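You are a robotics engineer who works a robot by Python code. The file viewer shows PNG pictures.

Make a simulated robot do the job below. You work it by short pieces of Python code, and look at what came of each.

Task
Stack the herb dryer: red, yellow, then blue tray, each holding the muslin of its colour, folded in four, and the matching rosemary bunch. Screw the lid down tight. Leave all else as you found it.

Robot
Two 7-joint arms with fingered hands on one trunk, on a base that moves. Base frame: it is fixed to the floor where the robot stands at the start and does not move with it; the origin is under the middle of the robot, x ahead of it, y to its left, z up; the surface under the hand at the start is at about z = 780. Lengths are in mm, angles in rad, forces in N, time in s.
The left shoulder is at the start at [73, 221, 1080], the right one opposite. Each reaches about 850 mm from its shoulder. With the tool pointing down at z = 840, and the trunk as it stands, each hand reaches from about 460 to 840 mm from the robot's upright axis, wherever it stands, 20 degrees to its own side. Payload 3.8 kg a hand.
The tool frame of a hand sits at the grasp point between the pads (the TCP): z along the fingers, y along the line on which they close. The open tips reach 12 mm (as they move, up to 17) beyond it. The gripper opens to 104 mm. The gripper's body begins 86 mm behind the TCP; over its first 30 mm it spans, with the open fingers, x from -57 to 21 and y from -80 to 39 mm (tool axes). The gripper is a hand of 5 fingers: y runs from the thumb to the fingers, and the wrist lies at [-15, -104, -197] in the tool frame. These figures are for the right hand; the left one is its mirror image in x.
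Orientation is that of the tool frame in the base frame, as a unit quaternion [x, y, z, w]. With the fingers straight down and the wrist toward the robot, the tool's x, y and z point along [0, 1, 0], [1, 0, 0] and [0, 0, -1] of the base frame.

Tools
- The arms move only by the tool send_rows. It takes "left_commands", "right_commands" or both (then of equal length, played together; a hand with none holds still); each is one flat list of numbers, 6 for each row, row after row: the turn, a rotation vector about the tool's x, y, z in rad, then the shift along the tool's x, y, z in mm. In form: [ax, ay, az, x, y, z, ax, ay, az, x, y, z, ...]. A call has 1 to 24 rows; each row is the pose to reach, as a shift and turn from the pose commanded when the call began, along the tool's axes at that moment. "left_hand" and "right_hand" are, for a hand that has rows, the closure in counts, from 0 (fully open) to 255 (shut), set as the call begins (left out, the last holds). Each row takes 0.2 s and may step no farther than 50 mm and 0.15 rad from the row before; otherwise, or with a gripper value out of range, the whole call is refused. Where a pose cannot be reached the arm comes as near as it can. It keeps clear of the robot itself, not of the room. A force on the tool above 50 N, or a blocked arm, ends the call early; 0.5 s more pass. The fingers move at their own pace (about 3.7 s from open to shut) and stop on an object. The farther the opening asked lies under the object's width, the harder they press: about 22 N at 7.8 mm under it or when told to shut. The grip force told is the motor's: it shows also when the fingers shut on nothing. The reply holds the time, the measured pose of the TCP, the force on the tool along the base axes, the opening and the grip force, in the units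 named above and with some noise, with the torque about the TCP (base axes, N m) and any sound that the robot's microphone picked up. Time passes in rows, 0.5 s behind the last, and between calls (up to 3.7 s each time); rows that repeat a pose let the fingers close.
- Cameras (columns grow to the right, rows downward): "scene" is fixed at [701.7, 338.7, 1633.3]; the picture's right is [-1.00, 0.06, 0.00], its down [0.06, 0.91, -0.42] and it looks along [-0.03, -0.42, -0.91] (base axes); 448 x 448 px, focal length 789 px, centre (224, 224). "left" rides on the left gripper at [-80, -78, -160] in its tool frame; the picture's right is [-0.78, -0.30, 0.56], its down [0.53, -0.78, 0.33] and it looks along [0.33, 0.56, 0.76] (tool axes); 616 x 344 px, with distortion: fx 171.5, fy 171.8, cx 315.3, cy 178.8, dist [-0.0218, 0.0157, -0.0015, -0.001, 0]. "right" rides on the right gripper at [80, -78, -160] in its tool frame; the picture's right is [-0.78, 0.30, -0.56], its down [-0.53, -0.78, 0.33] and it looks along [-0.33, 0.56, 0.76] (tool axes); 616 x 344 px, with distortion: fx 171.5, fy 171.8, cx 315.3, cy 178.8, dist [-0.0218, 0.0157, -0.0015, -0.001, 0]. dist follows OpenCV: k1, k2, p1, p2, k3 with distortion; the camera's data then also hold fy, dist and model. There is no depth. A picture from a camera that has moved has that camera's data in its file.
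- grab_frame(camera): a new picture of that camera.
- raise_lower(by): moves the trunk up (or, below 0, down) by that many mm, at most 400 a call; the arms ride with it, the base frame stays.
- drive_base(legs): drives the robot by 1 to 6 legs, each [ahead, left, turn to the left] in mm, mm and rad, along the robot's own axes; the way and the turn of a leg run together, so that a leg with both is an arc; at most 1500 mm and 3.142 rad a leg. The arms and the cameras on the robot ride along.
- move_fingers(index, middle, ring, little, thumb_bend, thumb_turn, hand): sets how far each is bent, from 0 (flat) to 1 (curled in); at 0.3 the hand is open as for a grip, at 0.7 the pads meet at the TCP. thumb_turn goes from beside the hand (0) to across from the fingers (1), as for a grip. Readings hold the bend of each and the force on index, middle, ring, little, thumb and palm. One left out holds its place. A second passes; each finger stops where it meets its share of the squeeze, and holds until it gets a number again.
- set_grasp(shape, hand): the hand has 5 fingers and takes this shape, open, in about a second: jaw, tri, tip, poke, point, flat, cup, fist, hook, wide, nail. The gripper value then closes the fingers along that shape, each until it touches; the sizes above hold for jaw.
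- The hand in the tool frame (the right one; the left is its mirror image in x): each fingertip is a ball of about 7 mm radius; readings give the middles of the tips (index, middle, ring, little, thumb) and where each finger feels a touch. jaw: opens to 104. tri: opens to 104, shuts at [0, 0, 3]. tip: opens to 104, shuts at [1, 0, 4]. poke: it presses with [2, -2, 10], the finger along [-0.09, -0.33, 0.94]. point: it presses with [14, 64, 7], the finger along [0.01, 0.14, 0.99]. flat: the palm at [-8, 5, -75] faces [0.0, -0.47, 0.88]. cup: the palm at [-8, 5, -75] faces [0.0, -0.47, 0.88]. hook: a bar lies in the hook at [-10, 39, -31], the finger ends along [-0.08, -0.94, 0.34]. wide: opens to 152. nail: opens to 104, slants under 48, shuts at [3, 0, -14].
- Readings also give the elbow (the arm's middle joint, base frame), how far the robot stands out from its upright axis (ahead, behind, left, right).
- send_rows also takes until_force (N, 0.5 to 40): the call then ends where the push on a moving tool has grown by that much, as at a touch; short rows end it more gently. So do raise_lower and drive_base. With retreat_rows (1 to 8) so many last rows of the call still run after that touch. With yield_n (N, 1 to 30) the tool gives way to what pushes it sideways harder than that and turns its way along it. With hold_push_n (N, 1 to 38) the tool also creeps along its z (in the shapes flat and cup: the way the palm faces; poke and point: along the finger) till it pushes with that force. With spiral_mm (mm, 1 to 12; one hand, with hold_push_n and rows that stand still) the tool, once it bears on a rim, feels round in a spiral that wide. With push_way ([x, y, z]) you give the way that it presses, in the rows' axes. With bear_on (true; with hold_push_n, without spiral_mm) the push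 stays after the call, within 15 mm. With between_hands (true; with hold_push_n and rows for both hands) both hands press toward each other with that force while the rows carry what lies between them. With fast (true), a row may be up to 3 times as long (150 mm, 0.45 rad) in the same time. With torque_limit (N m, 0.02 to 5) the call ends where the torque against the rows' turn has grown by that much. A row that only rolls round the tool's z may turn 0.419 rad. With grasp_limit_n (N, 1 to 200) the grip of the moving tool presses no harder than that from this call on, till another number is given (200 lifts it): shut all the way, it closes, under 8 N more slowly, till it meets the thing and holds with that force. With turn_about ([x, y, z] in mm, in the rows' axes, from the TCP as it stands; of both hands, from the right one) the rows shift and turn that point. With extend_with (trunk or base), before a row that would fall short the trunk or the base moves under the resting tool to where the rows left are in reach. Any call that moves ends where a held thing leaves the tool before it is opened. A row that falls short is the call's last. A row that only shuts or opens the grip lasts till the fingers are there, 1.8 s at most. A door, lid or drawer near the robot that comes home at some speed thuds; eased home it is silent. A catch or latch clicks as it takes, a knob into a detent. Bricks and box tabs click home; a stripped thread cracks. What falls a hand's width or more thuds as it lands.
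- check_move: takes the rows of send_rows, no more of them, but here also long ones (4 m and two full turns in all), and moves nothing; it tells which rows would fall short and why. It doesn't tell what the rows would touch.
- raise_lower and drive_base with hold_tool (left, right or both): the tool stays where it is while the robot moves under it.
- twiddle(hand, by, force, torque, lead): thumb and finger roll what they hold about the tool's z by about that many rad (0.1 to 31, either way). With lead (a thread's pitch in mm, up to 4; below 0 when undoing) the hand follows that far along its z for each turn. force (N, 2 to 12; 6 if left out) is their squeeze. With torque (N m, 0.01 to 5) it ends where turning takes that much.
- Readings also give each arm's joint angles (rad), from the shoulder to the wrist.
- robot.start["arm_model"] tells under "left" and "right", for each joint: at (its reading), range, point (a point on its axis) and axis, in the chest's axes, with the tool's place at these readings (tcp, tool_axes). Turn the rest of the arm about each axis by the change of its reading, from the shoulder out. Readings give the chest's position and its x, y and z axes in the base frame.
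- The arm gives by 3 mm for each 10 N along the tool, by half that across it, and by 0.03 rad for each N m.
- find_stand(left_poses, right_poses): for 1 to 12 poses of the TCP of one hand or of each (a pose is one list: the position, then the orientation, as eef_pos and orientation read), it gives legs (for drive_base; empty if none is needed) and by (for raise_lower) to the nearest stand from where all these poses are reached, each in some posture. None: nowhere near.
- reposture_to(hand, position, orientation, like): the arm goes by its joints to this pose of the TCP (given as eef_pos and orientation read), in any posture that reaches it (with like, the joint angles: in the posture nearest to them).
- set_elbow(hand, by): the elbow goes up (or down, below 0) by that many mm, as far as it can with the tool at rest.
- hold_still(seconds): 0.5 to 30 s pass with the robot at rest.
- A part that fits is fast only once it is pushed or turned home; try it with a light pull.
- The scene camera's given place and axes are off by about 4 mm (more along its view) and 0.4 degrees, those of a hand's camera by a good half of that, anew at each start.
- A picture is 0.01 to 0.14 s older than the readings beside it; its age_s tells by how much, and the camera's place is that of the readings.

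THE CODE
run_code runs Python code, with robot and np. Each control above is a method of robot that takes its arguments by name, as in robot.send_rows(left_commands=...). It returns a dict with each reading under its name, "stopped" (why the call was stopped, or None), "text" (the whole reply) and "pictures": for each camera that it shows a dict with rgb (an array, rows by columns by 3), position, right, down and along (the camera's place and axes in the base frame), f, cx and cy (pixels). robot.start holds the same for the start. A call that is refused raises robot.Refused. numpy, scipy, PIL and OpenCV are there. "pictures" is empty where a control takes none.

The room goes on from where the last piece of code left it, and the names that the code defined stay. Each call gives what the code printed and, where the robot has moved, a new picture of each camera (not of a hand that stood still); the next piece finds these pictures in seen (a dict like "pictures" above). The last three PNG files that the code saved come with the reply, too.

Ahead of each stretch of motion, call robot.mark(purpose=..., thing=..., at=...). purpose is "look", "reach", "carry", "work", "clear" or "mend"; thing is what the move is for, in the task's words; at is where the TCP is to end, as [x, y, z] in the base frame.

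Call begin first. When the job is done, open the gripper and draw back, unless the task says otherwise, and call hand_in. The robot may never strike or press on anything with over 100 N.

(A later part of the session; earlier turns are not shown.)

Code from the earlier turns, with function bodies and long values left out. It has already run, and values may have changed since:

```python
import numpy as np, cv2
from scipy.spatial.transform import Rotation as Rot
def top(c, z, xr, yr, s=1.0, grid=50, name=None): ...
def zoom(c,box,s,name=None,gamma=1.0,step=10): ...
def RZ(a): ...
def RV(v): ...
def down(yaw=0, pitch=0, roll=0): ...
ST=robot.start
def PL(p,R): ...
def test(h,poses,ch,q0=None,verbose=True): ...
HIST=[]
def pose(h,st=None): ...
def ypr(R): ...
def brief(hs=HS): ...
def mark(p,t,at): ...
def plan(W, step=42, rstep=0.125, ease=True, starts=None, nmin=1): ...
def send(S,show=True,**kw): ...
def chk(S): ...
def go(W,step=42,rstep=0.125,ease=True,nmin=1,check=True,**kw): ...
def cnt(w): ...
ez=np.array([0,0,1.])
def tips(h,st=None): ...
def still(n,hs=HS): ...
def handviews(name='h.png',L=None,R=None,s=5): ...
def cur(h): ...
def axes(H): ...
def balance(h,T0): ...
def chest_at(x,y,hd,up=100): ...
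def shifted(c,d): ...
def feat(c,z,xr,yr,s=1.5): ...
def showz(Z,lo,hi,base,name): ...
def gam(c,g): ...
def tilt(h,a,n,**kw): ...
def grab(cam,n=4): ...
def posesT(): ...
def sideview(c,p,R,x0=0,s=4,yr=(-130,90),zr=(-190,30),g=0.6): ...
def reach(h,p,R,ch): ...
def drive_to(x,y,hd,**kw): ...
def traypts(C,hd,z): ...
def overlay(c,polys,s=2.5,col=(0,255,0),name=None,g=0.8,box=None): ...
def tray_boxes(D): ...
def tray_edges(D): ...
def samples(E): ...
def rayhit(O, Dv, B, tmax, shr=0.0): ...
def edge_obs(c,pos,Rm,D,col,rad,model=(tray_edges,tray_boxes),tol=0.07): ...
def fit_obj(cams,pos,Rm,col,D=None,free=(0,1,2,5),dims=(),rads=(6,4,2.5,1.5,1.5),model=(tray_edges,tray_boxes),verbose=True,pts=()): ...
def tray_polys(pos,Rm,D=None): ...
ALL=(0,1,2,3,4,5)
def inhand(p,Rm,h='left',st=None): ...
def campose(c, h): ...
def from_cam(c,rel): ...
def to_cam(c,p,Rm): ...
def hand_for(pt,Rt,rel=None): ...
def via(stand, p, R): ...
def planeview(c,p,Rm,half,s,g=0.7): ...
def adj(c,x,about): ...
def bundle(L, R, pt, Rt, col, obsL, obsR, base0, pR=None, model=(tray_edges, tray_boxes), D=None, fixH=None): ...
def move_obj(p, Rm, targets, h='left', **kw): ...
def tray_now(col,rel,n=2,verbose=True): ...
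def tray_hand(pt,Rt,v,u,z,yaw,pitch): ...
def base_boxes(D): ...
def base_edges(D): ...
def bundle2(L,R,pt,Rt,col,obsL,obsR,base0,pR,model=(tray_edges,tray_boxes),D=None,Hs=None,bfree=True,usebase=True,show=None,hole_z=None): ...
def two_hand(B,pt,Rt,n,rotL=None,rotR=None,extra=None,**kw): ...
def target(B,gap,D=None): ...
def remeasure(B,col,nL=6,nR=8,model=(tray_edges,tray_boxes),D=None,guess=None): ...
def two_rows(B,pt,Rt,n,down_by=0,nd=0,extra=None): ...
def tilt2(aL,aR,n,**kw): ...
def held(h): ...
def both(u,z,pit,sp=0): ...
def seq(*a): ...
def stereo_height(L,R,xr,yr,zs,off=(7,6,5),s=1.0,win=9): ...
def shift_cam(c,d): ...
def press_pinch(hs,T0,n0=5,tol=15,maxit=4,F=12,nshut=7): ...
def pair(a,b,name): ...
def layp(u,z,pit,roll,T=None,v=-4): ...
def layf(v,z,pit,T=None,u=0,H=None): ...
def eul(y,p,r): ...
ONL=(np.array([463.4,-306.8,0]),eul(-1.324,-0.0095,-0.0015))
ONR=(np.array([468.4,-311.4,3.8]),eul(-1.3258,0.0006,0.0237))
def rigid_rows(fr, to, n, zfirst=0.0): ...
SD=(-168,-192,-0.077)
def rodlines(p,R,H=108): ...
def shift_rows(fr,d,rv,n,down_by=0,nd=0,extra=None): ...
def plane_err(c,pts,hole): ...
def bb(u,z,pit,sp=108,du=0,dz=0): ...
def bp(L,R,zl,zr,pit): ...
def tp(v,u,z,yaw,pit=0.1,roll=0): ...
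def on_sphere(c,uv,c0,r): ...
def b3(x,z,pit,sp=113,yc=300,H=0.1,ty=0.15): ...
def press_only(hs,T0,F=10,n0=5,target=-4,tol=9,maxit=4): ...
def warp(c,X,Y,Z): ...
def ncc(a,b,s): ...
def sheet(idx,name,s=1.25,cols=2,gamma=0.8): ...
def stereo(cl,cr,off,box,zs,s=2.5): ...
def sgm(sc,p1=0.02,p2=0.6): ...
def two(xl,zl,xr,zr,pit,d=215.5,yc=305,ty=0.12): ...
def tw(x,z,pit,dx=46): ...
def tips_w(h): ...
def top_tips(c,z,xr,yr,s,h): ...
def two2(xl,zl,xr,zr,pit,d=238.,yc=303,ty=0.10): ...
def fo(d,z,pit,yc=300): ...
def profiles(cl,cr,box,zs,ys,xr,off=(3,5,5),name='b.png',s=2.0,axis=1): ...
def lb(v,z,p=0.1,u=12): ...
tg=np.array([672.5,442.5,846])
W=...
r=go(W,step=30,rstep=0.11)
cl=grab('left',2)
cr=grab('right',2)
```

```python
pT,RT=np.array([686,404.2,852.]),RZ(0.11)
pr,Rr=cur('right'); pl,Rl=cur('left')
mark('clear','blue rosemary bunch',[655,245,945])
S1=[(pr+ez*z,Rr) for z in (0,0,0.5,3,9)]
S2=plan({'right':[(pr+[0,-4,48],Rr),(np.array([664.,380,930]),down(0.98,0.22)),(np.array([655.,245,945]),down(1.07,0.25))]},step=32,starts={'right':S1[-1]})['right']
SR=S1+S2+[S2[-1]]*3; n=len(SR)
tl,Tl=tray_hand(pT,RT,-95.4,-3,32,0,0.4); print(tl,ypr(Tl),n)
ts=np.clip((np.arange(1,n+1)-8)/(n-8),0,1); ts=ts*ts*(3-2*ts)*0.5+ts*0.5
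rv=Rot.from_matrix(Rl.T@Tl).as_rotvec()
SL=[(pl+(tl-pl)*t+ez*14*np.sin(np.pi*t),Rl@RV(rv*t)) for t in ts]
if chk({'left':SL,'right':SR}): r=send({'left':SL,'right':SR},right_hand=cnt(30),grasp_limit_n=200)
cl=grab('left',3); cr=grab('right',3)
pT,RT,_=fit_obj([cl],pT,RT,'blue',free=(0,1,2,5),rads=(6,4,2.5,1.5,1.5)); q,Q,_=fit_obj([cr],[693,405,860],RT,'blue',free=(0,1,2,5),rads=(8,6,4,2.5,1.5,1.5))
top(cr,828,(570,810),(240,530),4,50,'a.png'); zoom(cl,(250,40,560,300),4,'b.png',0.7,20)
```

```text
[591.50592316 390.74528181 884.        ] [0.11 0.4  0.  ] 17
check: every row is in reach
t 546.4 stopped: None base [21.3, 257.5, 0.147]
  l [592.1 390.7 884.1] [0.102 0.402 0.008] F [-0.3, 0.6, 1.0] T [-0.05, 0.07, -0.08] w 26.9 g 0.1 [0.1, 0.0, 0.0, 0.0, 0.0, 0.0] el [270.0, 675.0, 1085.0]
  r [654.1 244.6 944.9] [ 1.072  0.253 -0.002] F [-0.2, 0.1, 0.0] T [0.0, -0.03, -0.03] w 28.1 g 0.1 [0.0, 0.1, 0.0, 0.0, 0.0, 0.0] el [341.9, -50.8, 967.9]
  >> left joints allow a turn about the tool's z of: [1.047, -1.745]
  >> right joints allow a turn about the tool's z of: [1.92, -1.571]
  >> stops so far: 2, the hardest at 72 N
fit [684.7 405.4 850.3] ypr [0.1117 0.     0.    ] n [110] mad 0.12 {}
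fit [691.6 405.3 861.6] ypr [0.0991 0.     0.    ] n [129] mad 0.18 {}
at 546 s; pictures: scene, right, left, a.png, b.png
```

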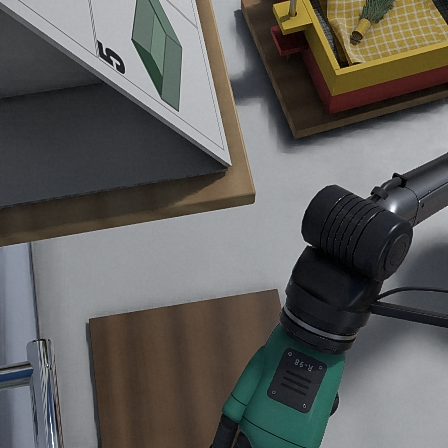

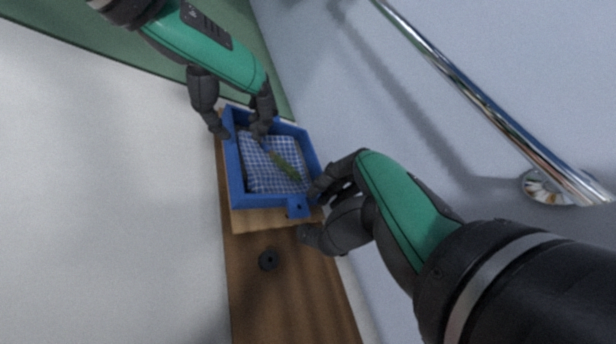

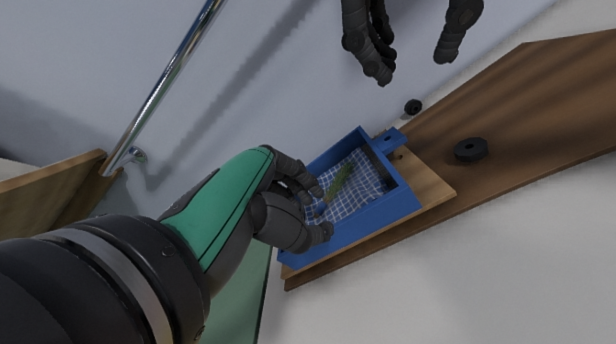

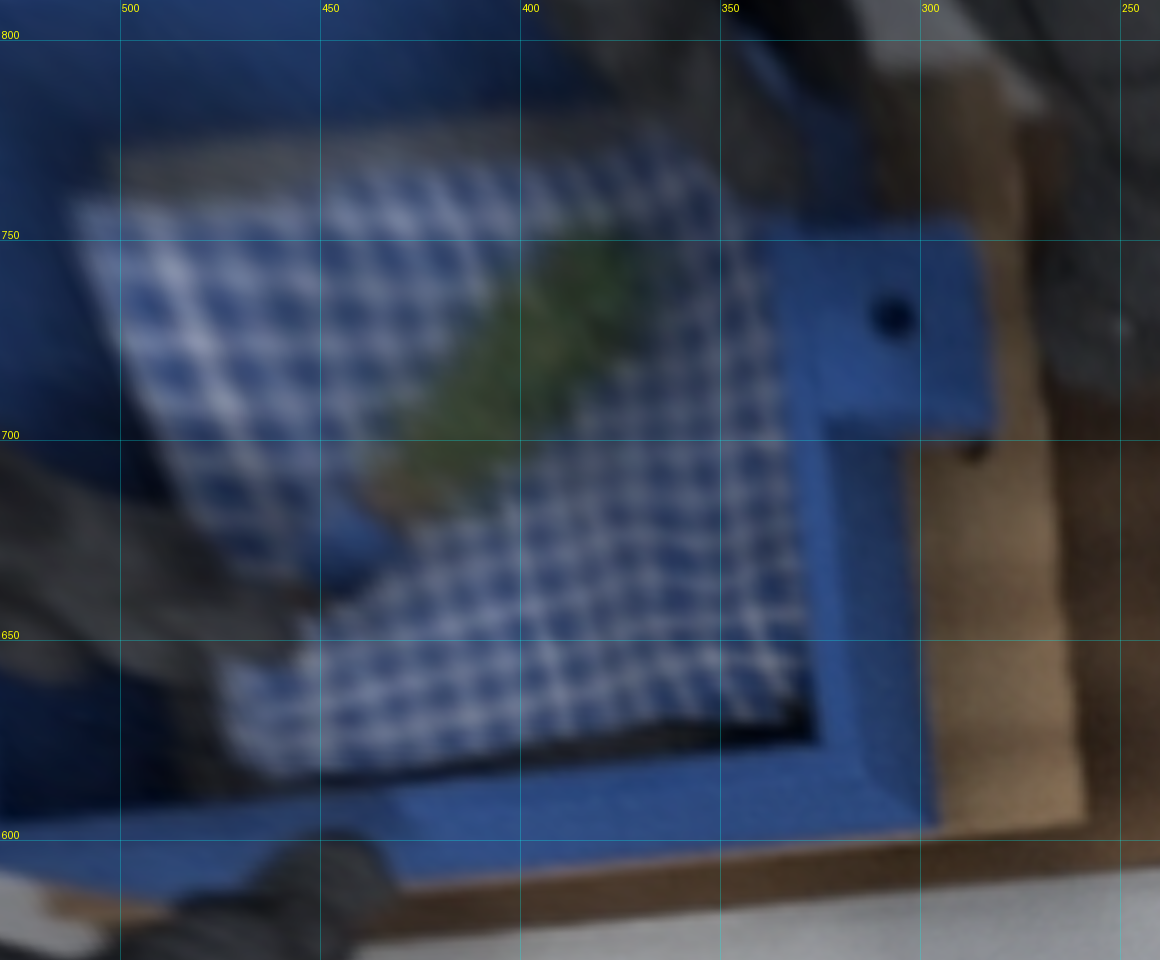

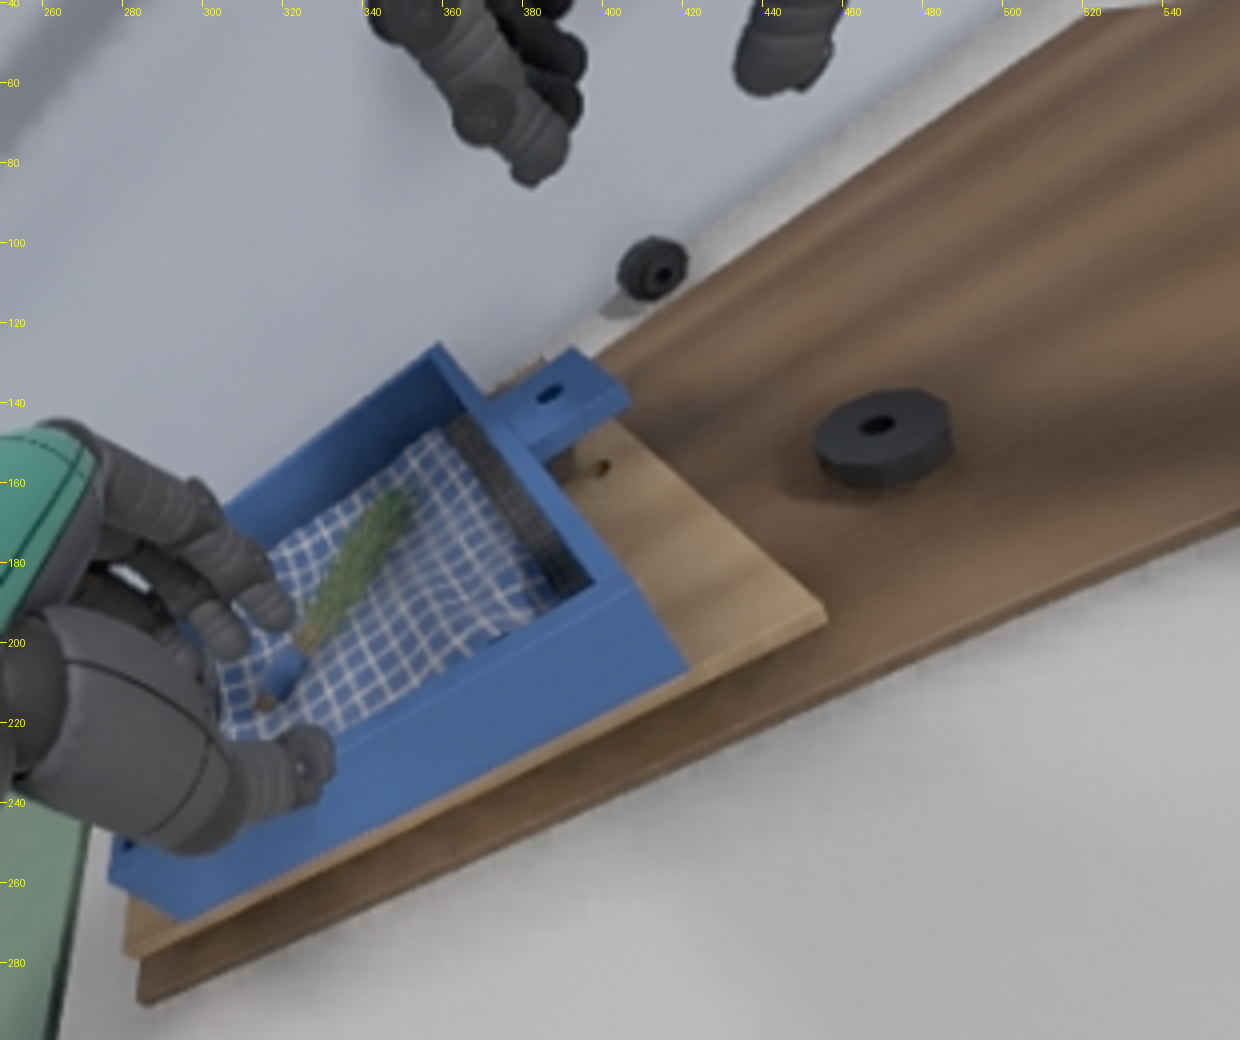

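```python
pT=np.array([685.0,405.2,851.]); RT=RZ(0.111)
g,G=tray_hand(pT,RT,-95.4,-3,-18,0,0.4); print(g)
mark('reach','blue tray',g)
r=go({'left':[(g,G)]},step=14)
if not r['stopped']:
    r=send(still(6,('left',)),left_hand=255); print(ST['left_fingertips'])
cl=grab('left',2)
pT,RT,_=fit_obj([cl],pT,RT,'blue',free=ALL,rads=(6,4,2.5,1.5,1.5))
zoom(cl,(250,40,560,300),4,'b.png',0.7,20)
```

```text
[590.51942512 391.65079447 833.        ]
check: every row is in reach
t 547.9 stopped: None base [21.3, 257.5, 0.147]
  l [590.7 392.  832.9] [ 0.116  0.401 -0.002] F [0.1, 0.8, 0.9] T [-0.07, 0.11, -0.11] w 26.9 g 0.0 [0.0, 0.1, 0.1, 0.0, 0.0, 0.1] el [270.0, 669.0, 1062.0]
  >> left joints allow a turn about the tool's z of: [1.222, -1.92]
  >> stops so far: 2, the hardest at 72 N
t 550.5 stopped: None base [21.3, 257.5, 0.147]
  l [590.7 391.9 832.6] [ 0.113  0.398 -0.001] F [-0.3, 0.5, 0.9] T [-0.04, 0.14, -0.13] w 6.3 g 21.9 [11.0, 5.3, 1.2, 0.9, 18.2, 0.0] el [270.0, 669.0, 1062.0]
  >> left joints allow a turn about the tool's z of: [1.222, -1.92]
  >> stops so far: 2, the hardest at 72 N
[[-6.5, 9.6, 4.2], [11.3, 10.8, 4.2], [26.6, 13.3, 0.4], [42.1, 16.2, -11.5], [-1.7, -7.9, 2.1]]
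fit [682.2 408.1 849.5] ypr [ 0.1402  0.0135 -0.0069] n [104] mad 0.12 {}
at 551 s; pictures: scene, left, b.png
```

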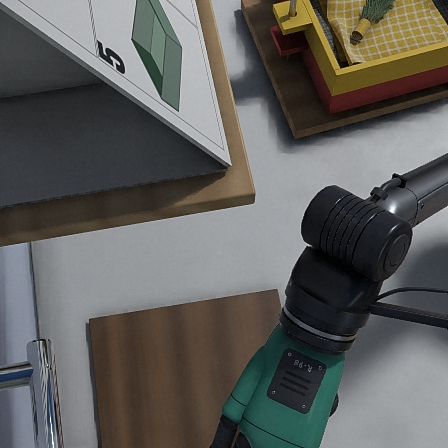

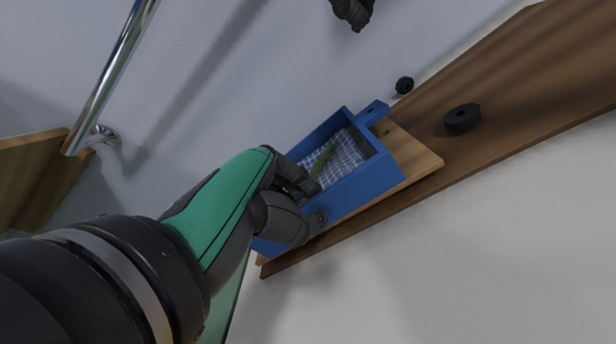

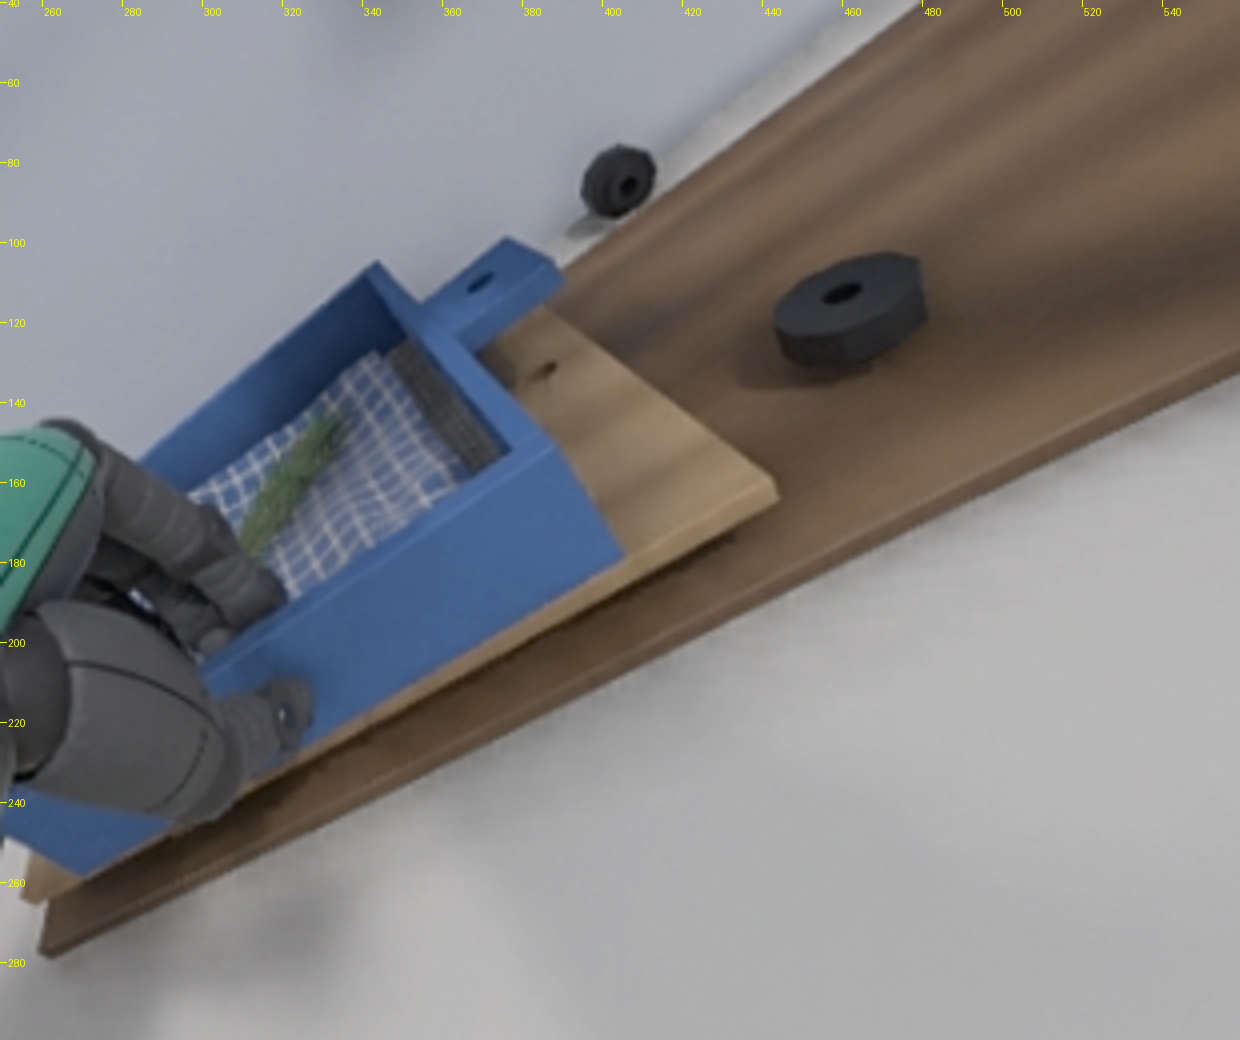

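```python
p,Rm=cur('left')
mark('carry','blue tray',[436,-214,908])
W={'left':[(p+ez*14,down(0.113,0.44)),(p+[-2,2,30],down(0.05,0.47)),(p+[-6,6,35],down(-0.25,0.47)),(p+[-9,9,35],down(-0.50,0.47))]}
c0=cl; p0,P0=pT,RT
r=go(W,step=9,rstep=0.09)
cl=grab('left',2); cr=grab('right',2)
pT,RT,_=fit_obj([cl],*from_cam(cl,to_cam(c0,p0,P0)),'blue',free=ALL,rads=(12,8,6,4,2.5,1.5,1.5))
q,Q,_=fit_obj([cr],pT+[6,0,10],RT,'blue',free=ALL,rads=(12,8,6,4,2.5,1.5,1.5))
overlay(cr,tray_polys(q,Q),(150,60,450,320),4,'a.png') if False else zoom(cr,(150,60,450,320),4,'a.png',0.7,20)
zoom(cl,(200,20,600,330),3,'b.png',0.7,20)
print(tray_hand(q,Q,46,-95,-17,np.pi/2,0.28)[0],ypr(tray_hand(q,Q,46,-95,-17,np.pi/2,0.28)[1]))
```

```text
check: every row is in reach
t 553.1 stopped: None base [21.3, 257.5, 0.147]
  l [580.6 401.3 867.6] [-0.493  0.474  0.001] F [0.0, 0.9, -1.2] T [0.07, 0.26, -0.06] w 6.0 g 21.7 [14.2, 5.4, 0.8, 0.3, 20.4, 0.1] el [213.1, 728.2, 1103.9]
  >> left joints allow a turn about the tool's z of: [5.585, -2.618]
  >> stops so far: 2, the hardest at 72 N
fit [666.6 365.3 883.2] ypr [-0.4385  0.0206 -0.0293] n [110] mad 0.11 {}
fit [676.7 365.9 892.1] ypr [-0.4162  0.0217 -0.0137] n [111] mad 0.17 {}
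[679.96428095 260.34876038 875.3885223 ] [1.149 0.266 0.022]
at 554 s; pictures: scene, left, a.png, b.png
```

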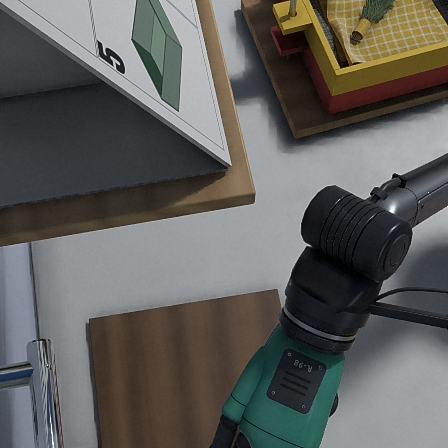

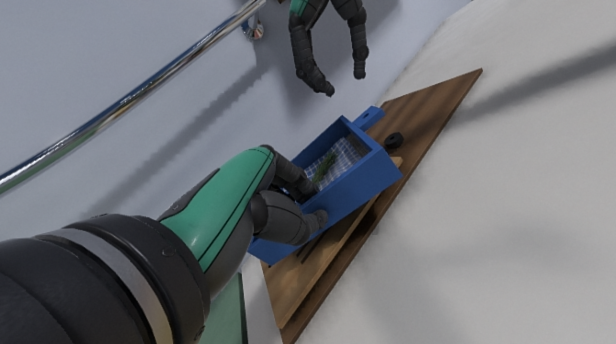

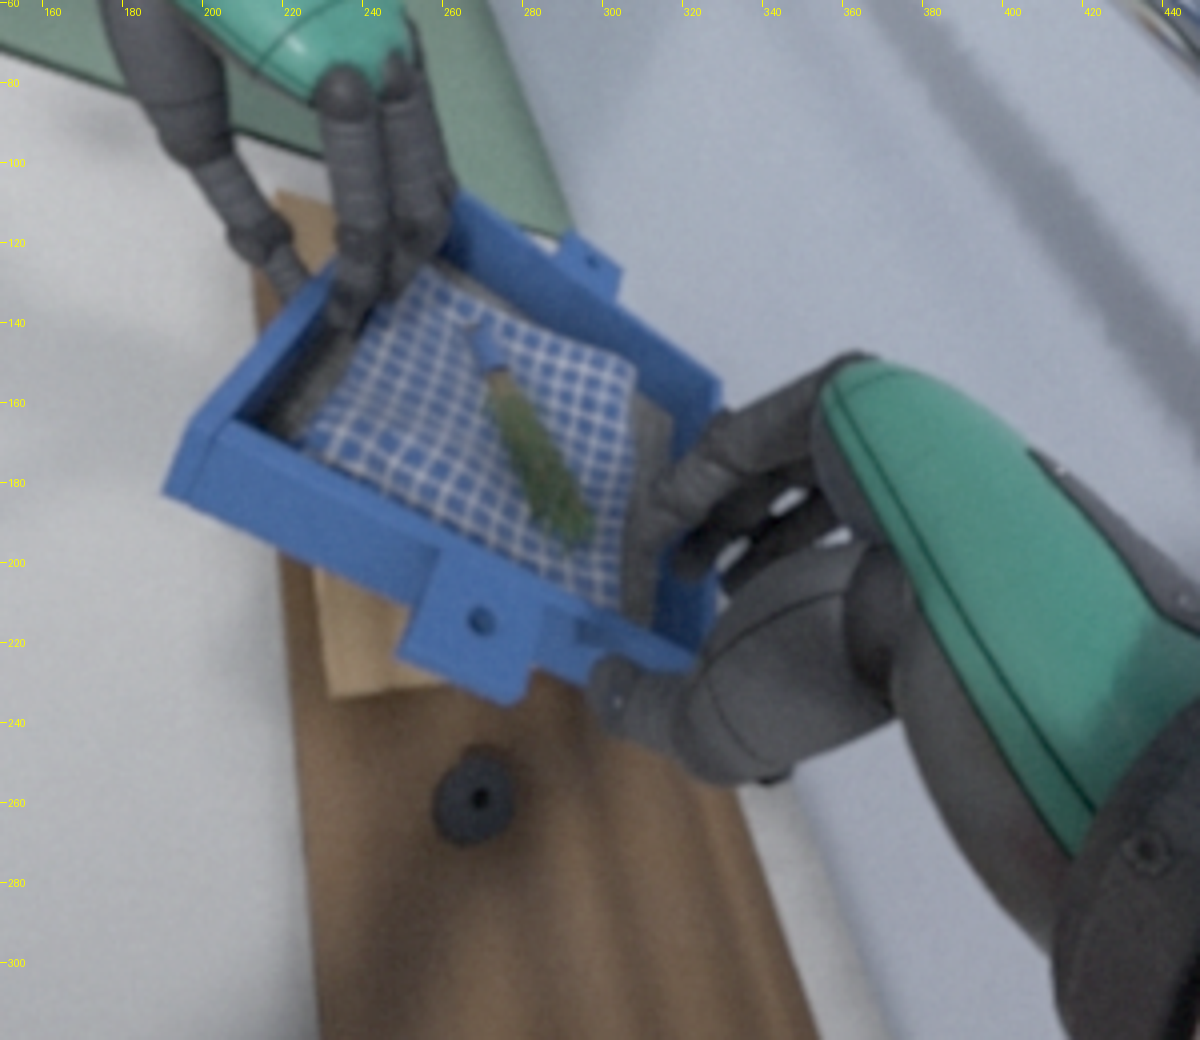

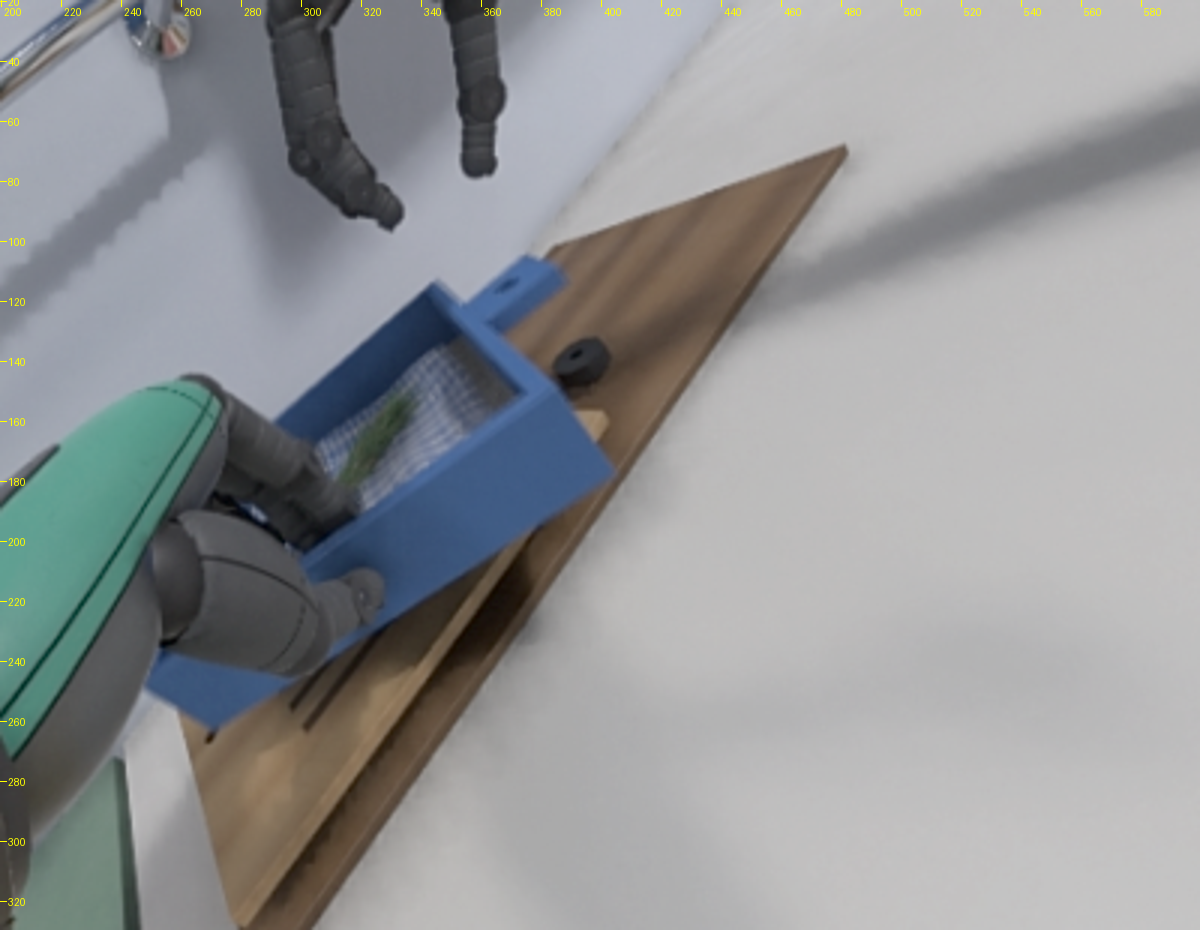

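```python
g,G=tray_hand(q,Q,46,-95,-17,np.pi/2,0.28)
mark('reach','blue tray',g)
r=go({'right':[(g+[-3,-1,42],G),(g+ez*20,G),(g,G)]},step=16)
c0=cr
cr=grab('right',2)
q,Q,_=fit_obj([cr],q,Q,'blue',free=ALL,rads=(6,4,2.5,1.5,1.5))
print('tcp in tray',Q.T@(pose('right')[0]-q))
zoom(cr,(150,60,450,320),4,'a.png',0.7,20)
```

```text
check: every row is in reach
t 555.5 stopped: None base [21.3, 257.5, 0.147]
  r [679.6 260.4 876.1] [1.145 0.268 0.023] F [0.0, 0.2, 0.1] T [-0.01, -0.03, -0.01] w 28.2 g 0.0 [0.1, 0.1, 0.0, 0.1, 0.0, 0.0] el [345.0, -21.9, 958.2]
  >> right joints allow a turn about the tool's z of: [2.967, -0.873]
  >> stops so far: 2, the hardest at 72 N
fit [676.4 362.  888.1] ypr [-0.4644  0.0358 -0.0276] n [104] mad 0.13 {}
tcp in tray [ 48.77483583 -89.12305834 -12.77953049]
at 556 s; pictures: scene, right, a.png
```

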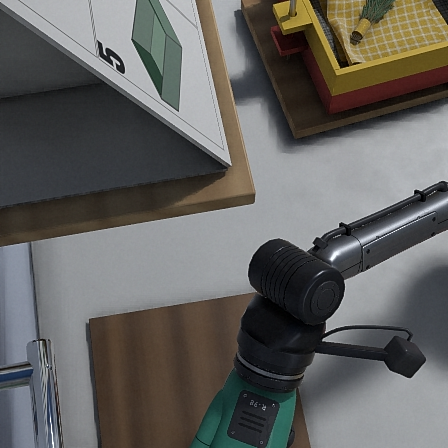

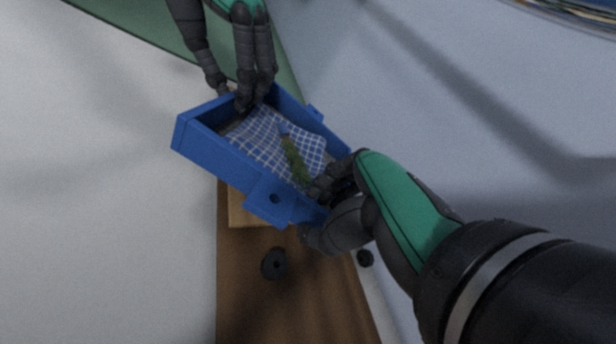

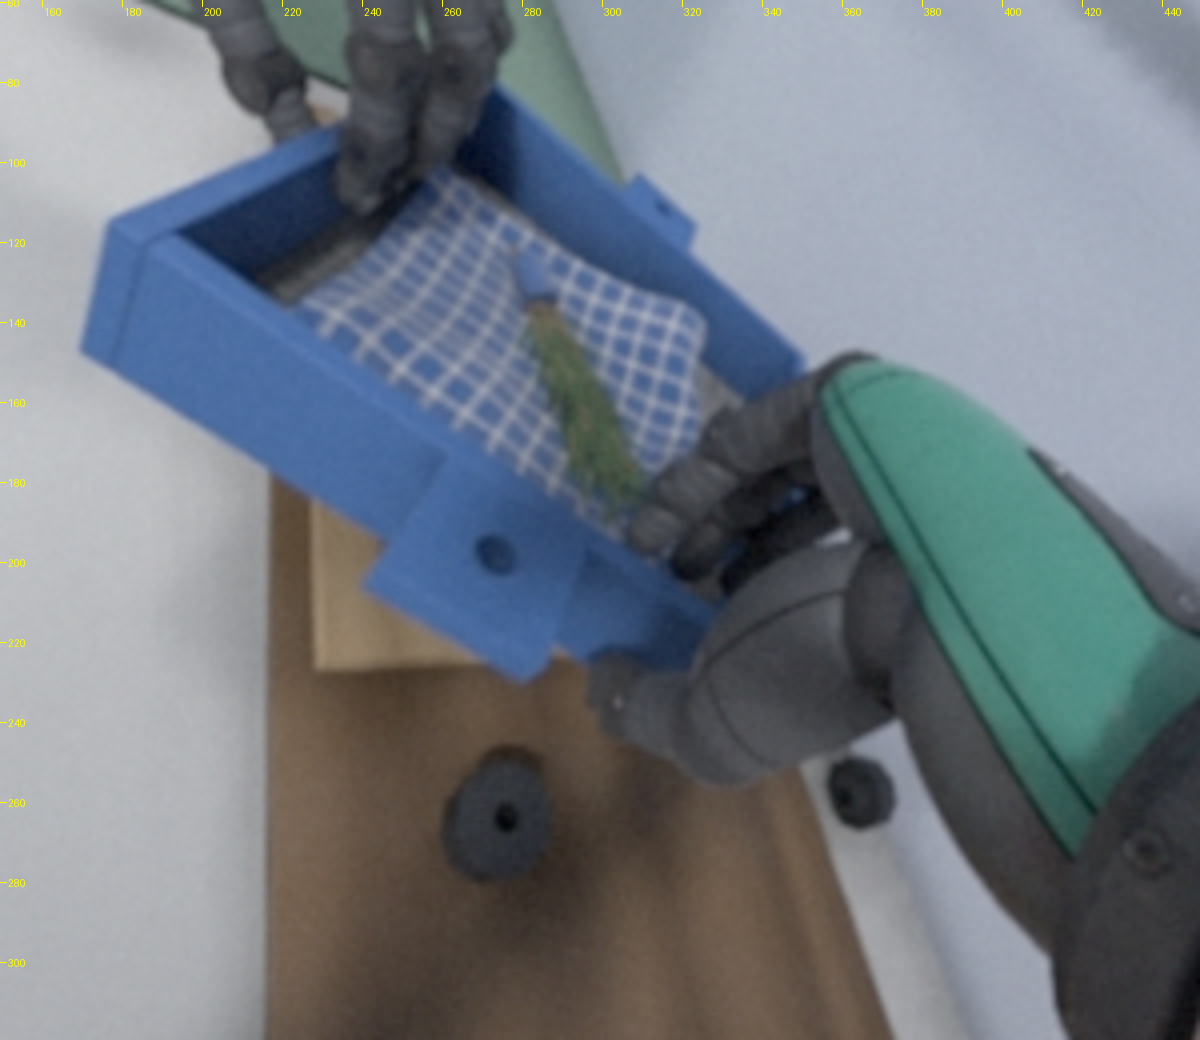

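```python
g,G=tray_hand(q,Q,46.5,-94.5,-17,np.pi/2,0.28); p0,R0=cur('right')
rv=Rot.from_matrix(R0.T@G).as_rotvec()
mark('reach','blue tray',g)
r=send({'right':[(p0+(g-p0)*t,R0@RV(rv*t)) for t in (0.6,1,1,1,1,1)]},right_hand=255); brief()
cl=grab('left',2); cr=grab('right',2)
pT,RT,_=fit_obj([cl],pT,RT,'blue',free=ALL,rads=(8,6,4,2.5,1.5,1.5)); q,Q,_=fit_obj([cr],q,Q,'blue',free=ALL,rads=(6,4,2.5,1.5,1.5))
print('tcp in tray',Q.T@(pose('right')[0]-q),RT.T@(pose('left')[0]-pT)); print(ONL[0],ypr(ONL[1]) if False else Rot.from_matrix(ONL[1]).as_euler('ZYX'),ONR[0],Rot.from_matrix(ONR[1]).as_euler('ZYX'))
zoom(cr,(150,60,450,320),4,'a.png',0.7,20)
```

```text
t 557.4 stopped: None base [21.3, 257.5, 0.147]
  r [675.2 256.4 871.2] [1.101 0.249 0.029] F [-1.2, 0.4, 0.3] T [-0.11, -0.16, 0.13] w 0.0 g 22.0 [11.9, 4.8, 4.1, 3.6, 21.5, 0.0] el [339.9, -27.9, 954.0]
  >> right joints allow a turn about the tool's z of: [2.967, -0.873]
  >> stops so far: 2, the hardest at 72 N
t 557.4 stopped: None base [21.3, 257.5, 0.147]
  l [581.  401.1 867.4] [-0.495  0.473 -0.003] F [0.9, 0.1, -1.4] T [0.24, 0.38, -0.19] w 5.7 g 22.0 [15.4, 6.1, 2.5, 2.6, 24.3, 0.1] el [214.2, 727.1, 1105.0]
  r [675.2 256.4 871.2] [1.101 0.249 0.029] F [-1.2, 0.4, 0.3] T [-0.11, -0.16, 0.13] w 0.0 g 22.0 [11.9, 4.8, 4.1, 3.6, 21.5, 0.0] el [339.9, -27.9, 954.0]
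  >> right joints allow a turn about the tool's z of: [2.967, -0.873]
  >> stops so far: 2, the hardest at 72 N
fit [666.3 361.9 875.3] ypr [-0.4913  0.0975 -0.0569] n [117] mad 0.14 {}
fit [675.9 359.1 882.6] ypr [-0.4949  0.0973 -0.0272] n [104] mad 0.17 {}
tcp in tray [ 49.00415907 -90.5392235   -9.10002807] [-92.51677778  -4.7258983  -17.27345465]
[ 463.4 -306.8    0. ] [-1.324  -0.0095 -0.0015] [ 468.4 -311.4    3.8] [-1.3258  0.0006  0.0237]
at 557 s; pictures: scene, right, a.png
```

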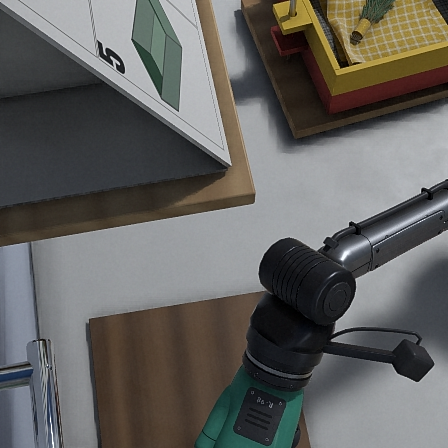

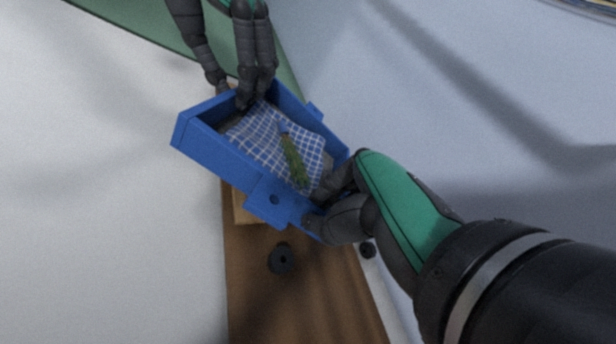

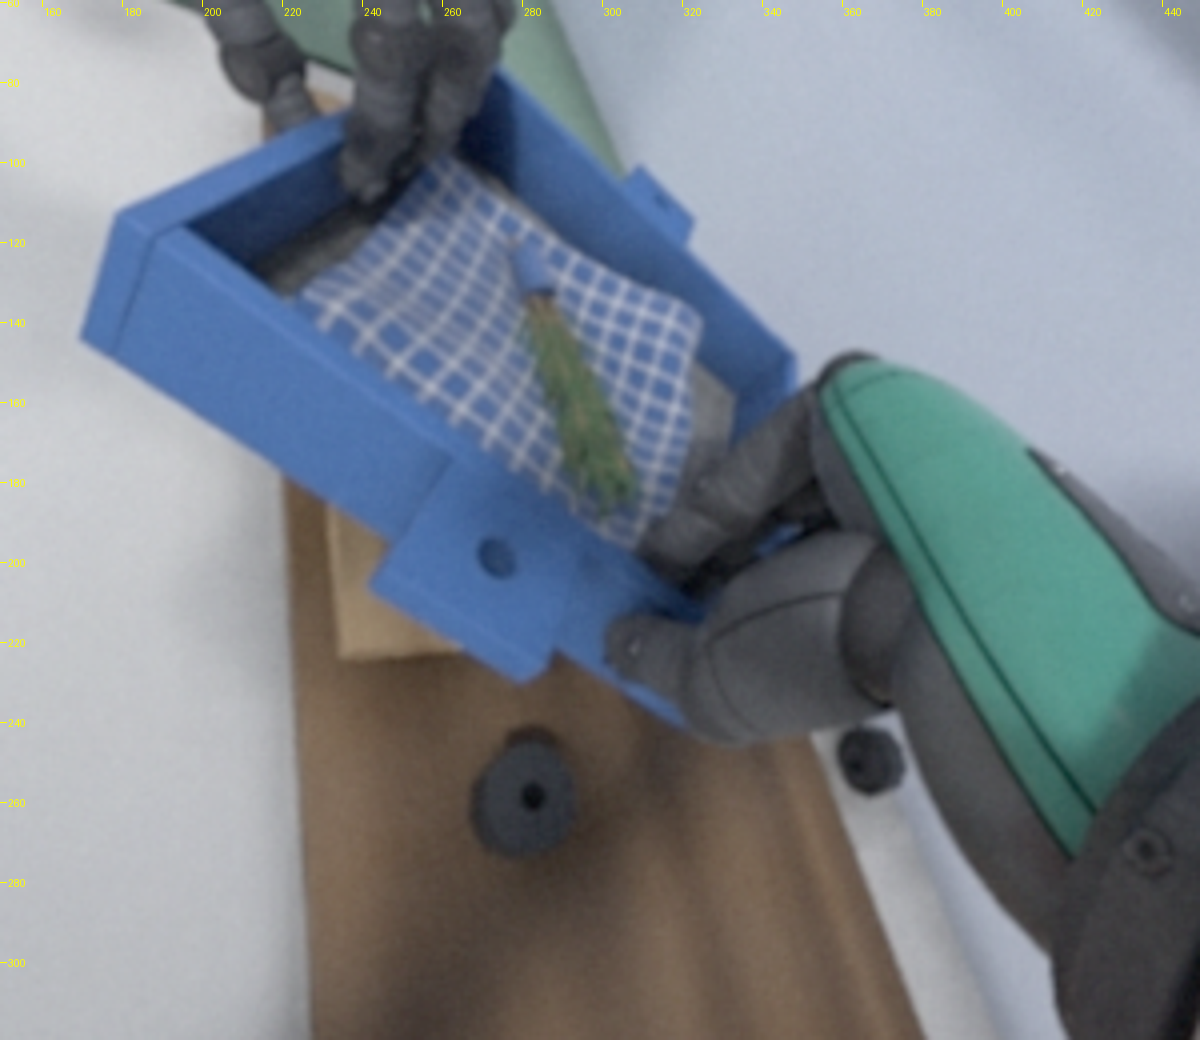

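```python
fr={'left':(pT,RT),'right':(q,Q)}
def hand_for(h,c,C):
    p,Rm=pose(h); a,A=fr[h]; M=C@A.T; return c+M@(p-a),M@Rm
for up in (40,100):
    ch=chest_at(*SD,up); print('up',up)
    for h,ON in (('left',ONL),('right',ONR)):
        ps=[hand_for(h,ON[0]+ez*z,ON[1]) for z in (1005,965,925)]
        print([reach(h,*x,ch) for x in ps], ypr(ps[0][1])); test(h,ps,ch)
print(ST['trunk travel'] if 'trunk travel' in ST else [l for l in ST['text'].split('\n') if 'trunk' in l])
for r_ in HIST:
    if r_.get('clock') in (243.4,246.9,250.3): print(r_['clock'],r_['left_joint angles'],r_['right_joint angles'])
print(ST['left_joint angles'],ST['right_joint angles'])
```

```text
up 40
[495, 498, 506] [-1.363  0.579  0.064]
left [ 436. -218.  987.] err 0.0 margin 0.40 [ 2.1   0.68 -2.17  1.5   0.2   0.52  1.45] elbow [ 152.  170. 1193.]
left [ 436. -218.  947.] err 0.0 margin 0.43 [ 1.99  0.68 -2.13  1.48  0.21  0.5   1.36] elbow [ 159.  169. 1168.]
left [ 436. -218.  907.] err 0.0 margin 0.47 [ 1.88  0.67 -2.09  1.44  0.22  0.49  1.27] elbow [ 163.  166. 1143.]
[371, 370, 372] [ 0.295  0.296 -0.074]
right [ 393. -381.  998.] err 0.0 margin 0.45 [ 0.89  0.64 -0.45  2.06  0.65 -1.41  0.35] elbow [  39. -595.  959.]
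right [ 393. -381.  958.] err 0.0 margin 0.44 [ 0.79  0.66 -0.46  2.07  0.6  -1.32  0.35] elbow [  19. -598.  944.]
right [ 393. -381.  918.] err 0.0 margin 0.46 [ 0.7   0.67 -0.48  2.06  0.54 -1.22  0.35] elbow [   1. -599.  932.]
up 100
[523, 532, 544] [-1.363  0.579  0.064]
left [ 436. -218.  987.] err 0.0 margin 0.40 [ 1.86  0.59 -2.17  1.34  0.32  0.56  1.26] elbow [ 151.  149. 1223.]
left [ 436. -218.  947.] err 0.0 margin 0.43 [ 1.76  0.58 -2.13  1.29  0.33  0.56  1.18] elbow [ 155.  144. 1197.]
left [ 436. -218.  907.] err 0.0 margin 0.46 [ 1.65  0.55 -2.1   1.21  0.34  0.58  1.11] elbow [ 157.  136. 1170.]
[392, 397, 407] [ 0.295  0.296 -0.074]
right [ 393. -381.  998.] err 0.0 margin 0.54 [ 0.69  0.62 -0.48  1.98  0.56 -1.24  0.31] elbow [  -1. -587. 1002.]
right [ 393. -381.  958.] err 0.0 margin 0.56 [ 0.61  0.63 -0.5   1.95  0.51 -1.14  0.31] elbow [ -17. -586.  990.]
right [ 393. -381.  918.] err 0.0 margin 0.60 [ 0.55  0.63 -0.52  1.92  0.46 -1.05  0.31] elbow [ -31. -584.  980.]
['trunk travel left (down, up): [-206.0, 250.0]']
243.4 [1.299, 0.614, -1.22, 1.243, 2.267, -0.846, -1.215] [0.846, 0.822, -0.693, 1.963, 0.749, -1.091, 0.478]
246.9 [1.299, 0.616, -1.222, 1.244, 2.265, -0.841, -1.211] [0.848, 0.82, -0.695, 1.962, 0.752, -1.091, 0.471]
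250.3 [1.175, 0.555, -1.185, 1.134, 2.262, -0.85, -1.326] [0.756, 0.796, -0.744, 1.887, 0.7, -0.984, 0.443]
[1.665, 0.925, -1.88, 1.944, 0.222, -0.403, 1.328] [0.951, 0.426, -0.513, 1.346, 1.203, -1.152, -0.602]
at 557 s; pictures: none, as the robot has not moved
```

```python
to={'left':via(SD,ONL[0]+ez*1010,ONL[1]),'right':via(SD,ONR[0]+ez*1010,ONR[1])}
print(to['left'][0],to['right'][0])
S_=rigid_rows(fr,to,12,zfirst=0.8)
print([np.round(np.linalg.norm(a[0]-b[0]),1) for a,b in zip(S_['left'],S_['right'])],np.linalg.norm(pose('left')[0]-pose('right')[0]))
mark('carry','blue tray',[436,-218,907])
cl0,cr0,pT0,RT0,q0,Q0=cl,cr,pT,RT,q,Q
if chk(S_): r=send(S_)
cl=grab('left',2); cr=grab('right',2)
pT,RT,_=fit_obj([cl],*from_cam(cl,to_cam(cl0,pT0,RT0)),'blue',free=ALL,rads=(8,6,4,2.5,1.5,1.5)); q,Q,_=fit_obj([cr],*from_cam(cr,to_cam(cr0,q0,Q0)),'blue',free=ALL,rads=(8,6,4,2.5,1.5,1.5))
print('tcp in tray',Q.T@(pose('right')[0]-q),RT.T@(pose('left')[0]-pT))
zoom(cl,(100,0,616,344),2.5,'a.png',0.7,50); zoom(cr,(0,0,516,344),2.5,'b.png',0.7,50)
```

```text
[ 662.42625202  285.82188157 1010.        ] [ 668.32314035  282.44746192 1013.8       ]
[np.float64(172.5), np.float64(172.2), np.float64(171.7), np.float64(171.2), np.float64(170.8), np.float64(170.3), np.float64(169.9), np.float64(169.5), np.float64(169.2), np.float64(168.8), np.float64(168.6), np.float64(168.5)] 172.7025477519079
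check: every row is in reach
t 560.3 stopped: None base [21.4, 257.5, 0.147]
  l [617.2 366.4 992.7] [-1.146  0.573  0.071] F [0.6, 3.0, -0.5] T [0.39, 0.17, -0.15] w 5.4 g 22.2 [13.4, 5.1, 2.8, 1.5, 24.2, 0.0] el [255.9, 672.1, 1220.0]
  r [ 611.2  196.4 1004.1] [ 0.517  0.297 -0.072] F [-0.5, -2.3, 0.5] T [-0.15, -0.05, 0.06] w 0.0 g 22.1 [12.4, 4.9, 4.1, 4.5, 22.5, 0.0] el [316.0, -90.1, 963.0]
  >> left joints allow a turn about the tool's z of: [6.283, -3.665]
  >> right joints allow a turn about the tool's z of: [1.047, -3.491]
  >> stops so far: 2, the hardest at 72 N
fit [ 663.5  286.7 1009.7] ypr [-1.0867 -0.0094  0.0054] n [114] mad 0.13 {}
fit [ 667.2  280.9 1016.1] ypr [-1.0891 -0.0026  0.038 ] n [102] mad 0.13 {}
tcp in tray [ 48.87934322 -89.20398363  -8.70392514] [-92.20827903  -3.968353   -16.1447492 ]
at 560 s; pictures: scene, right, left, a.png, b.png
```

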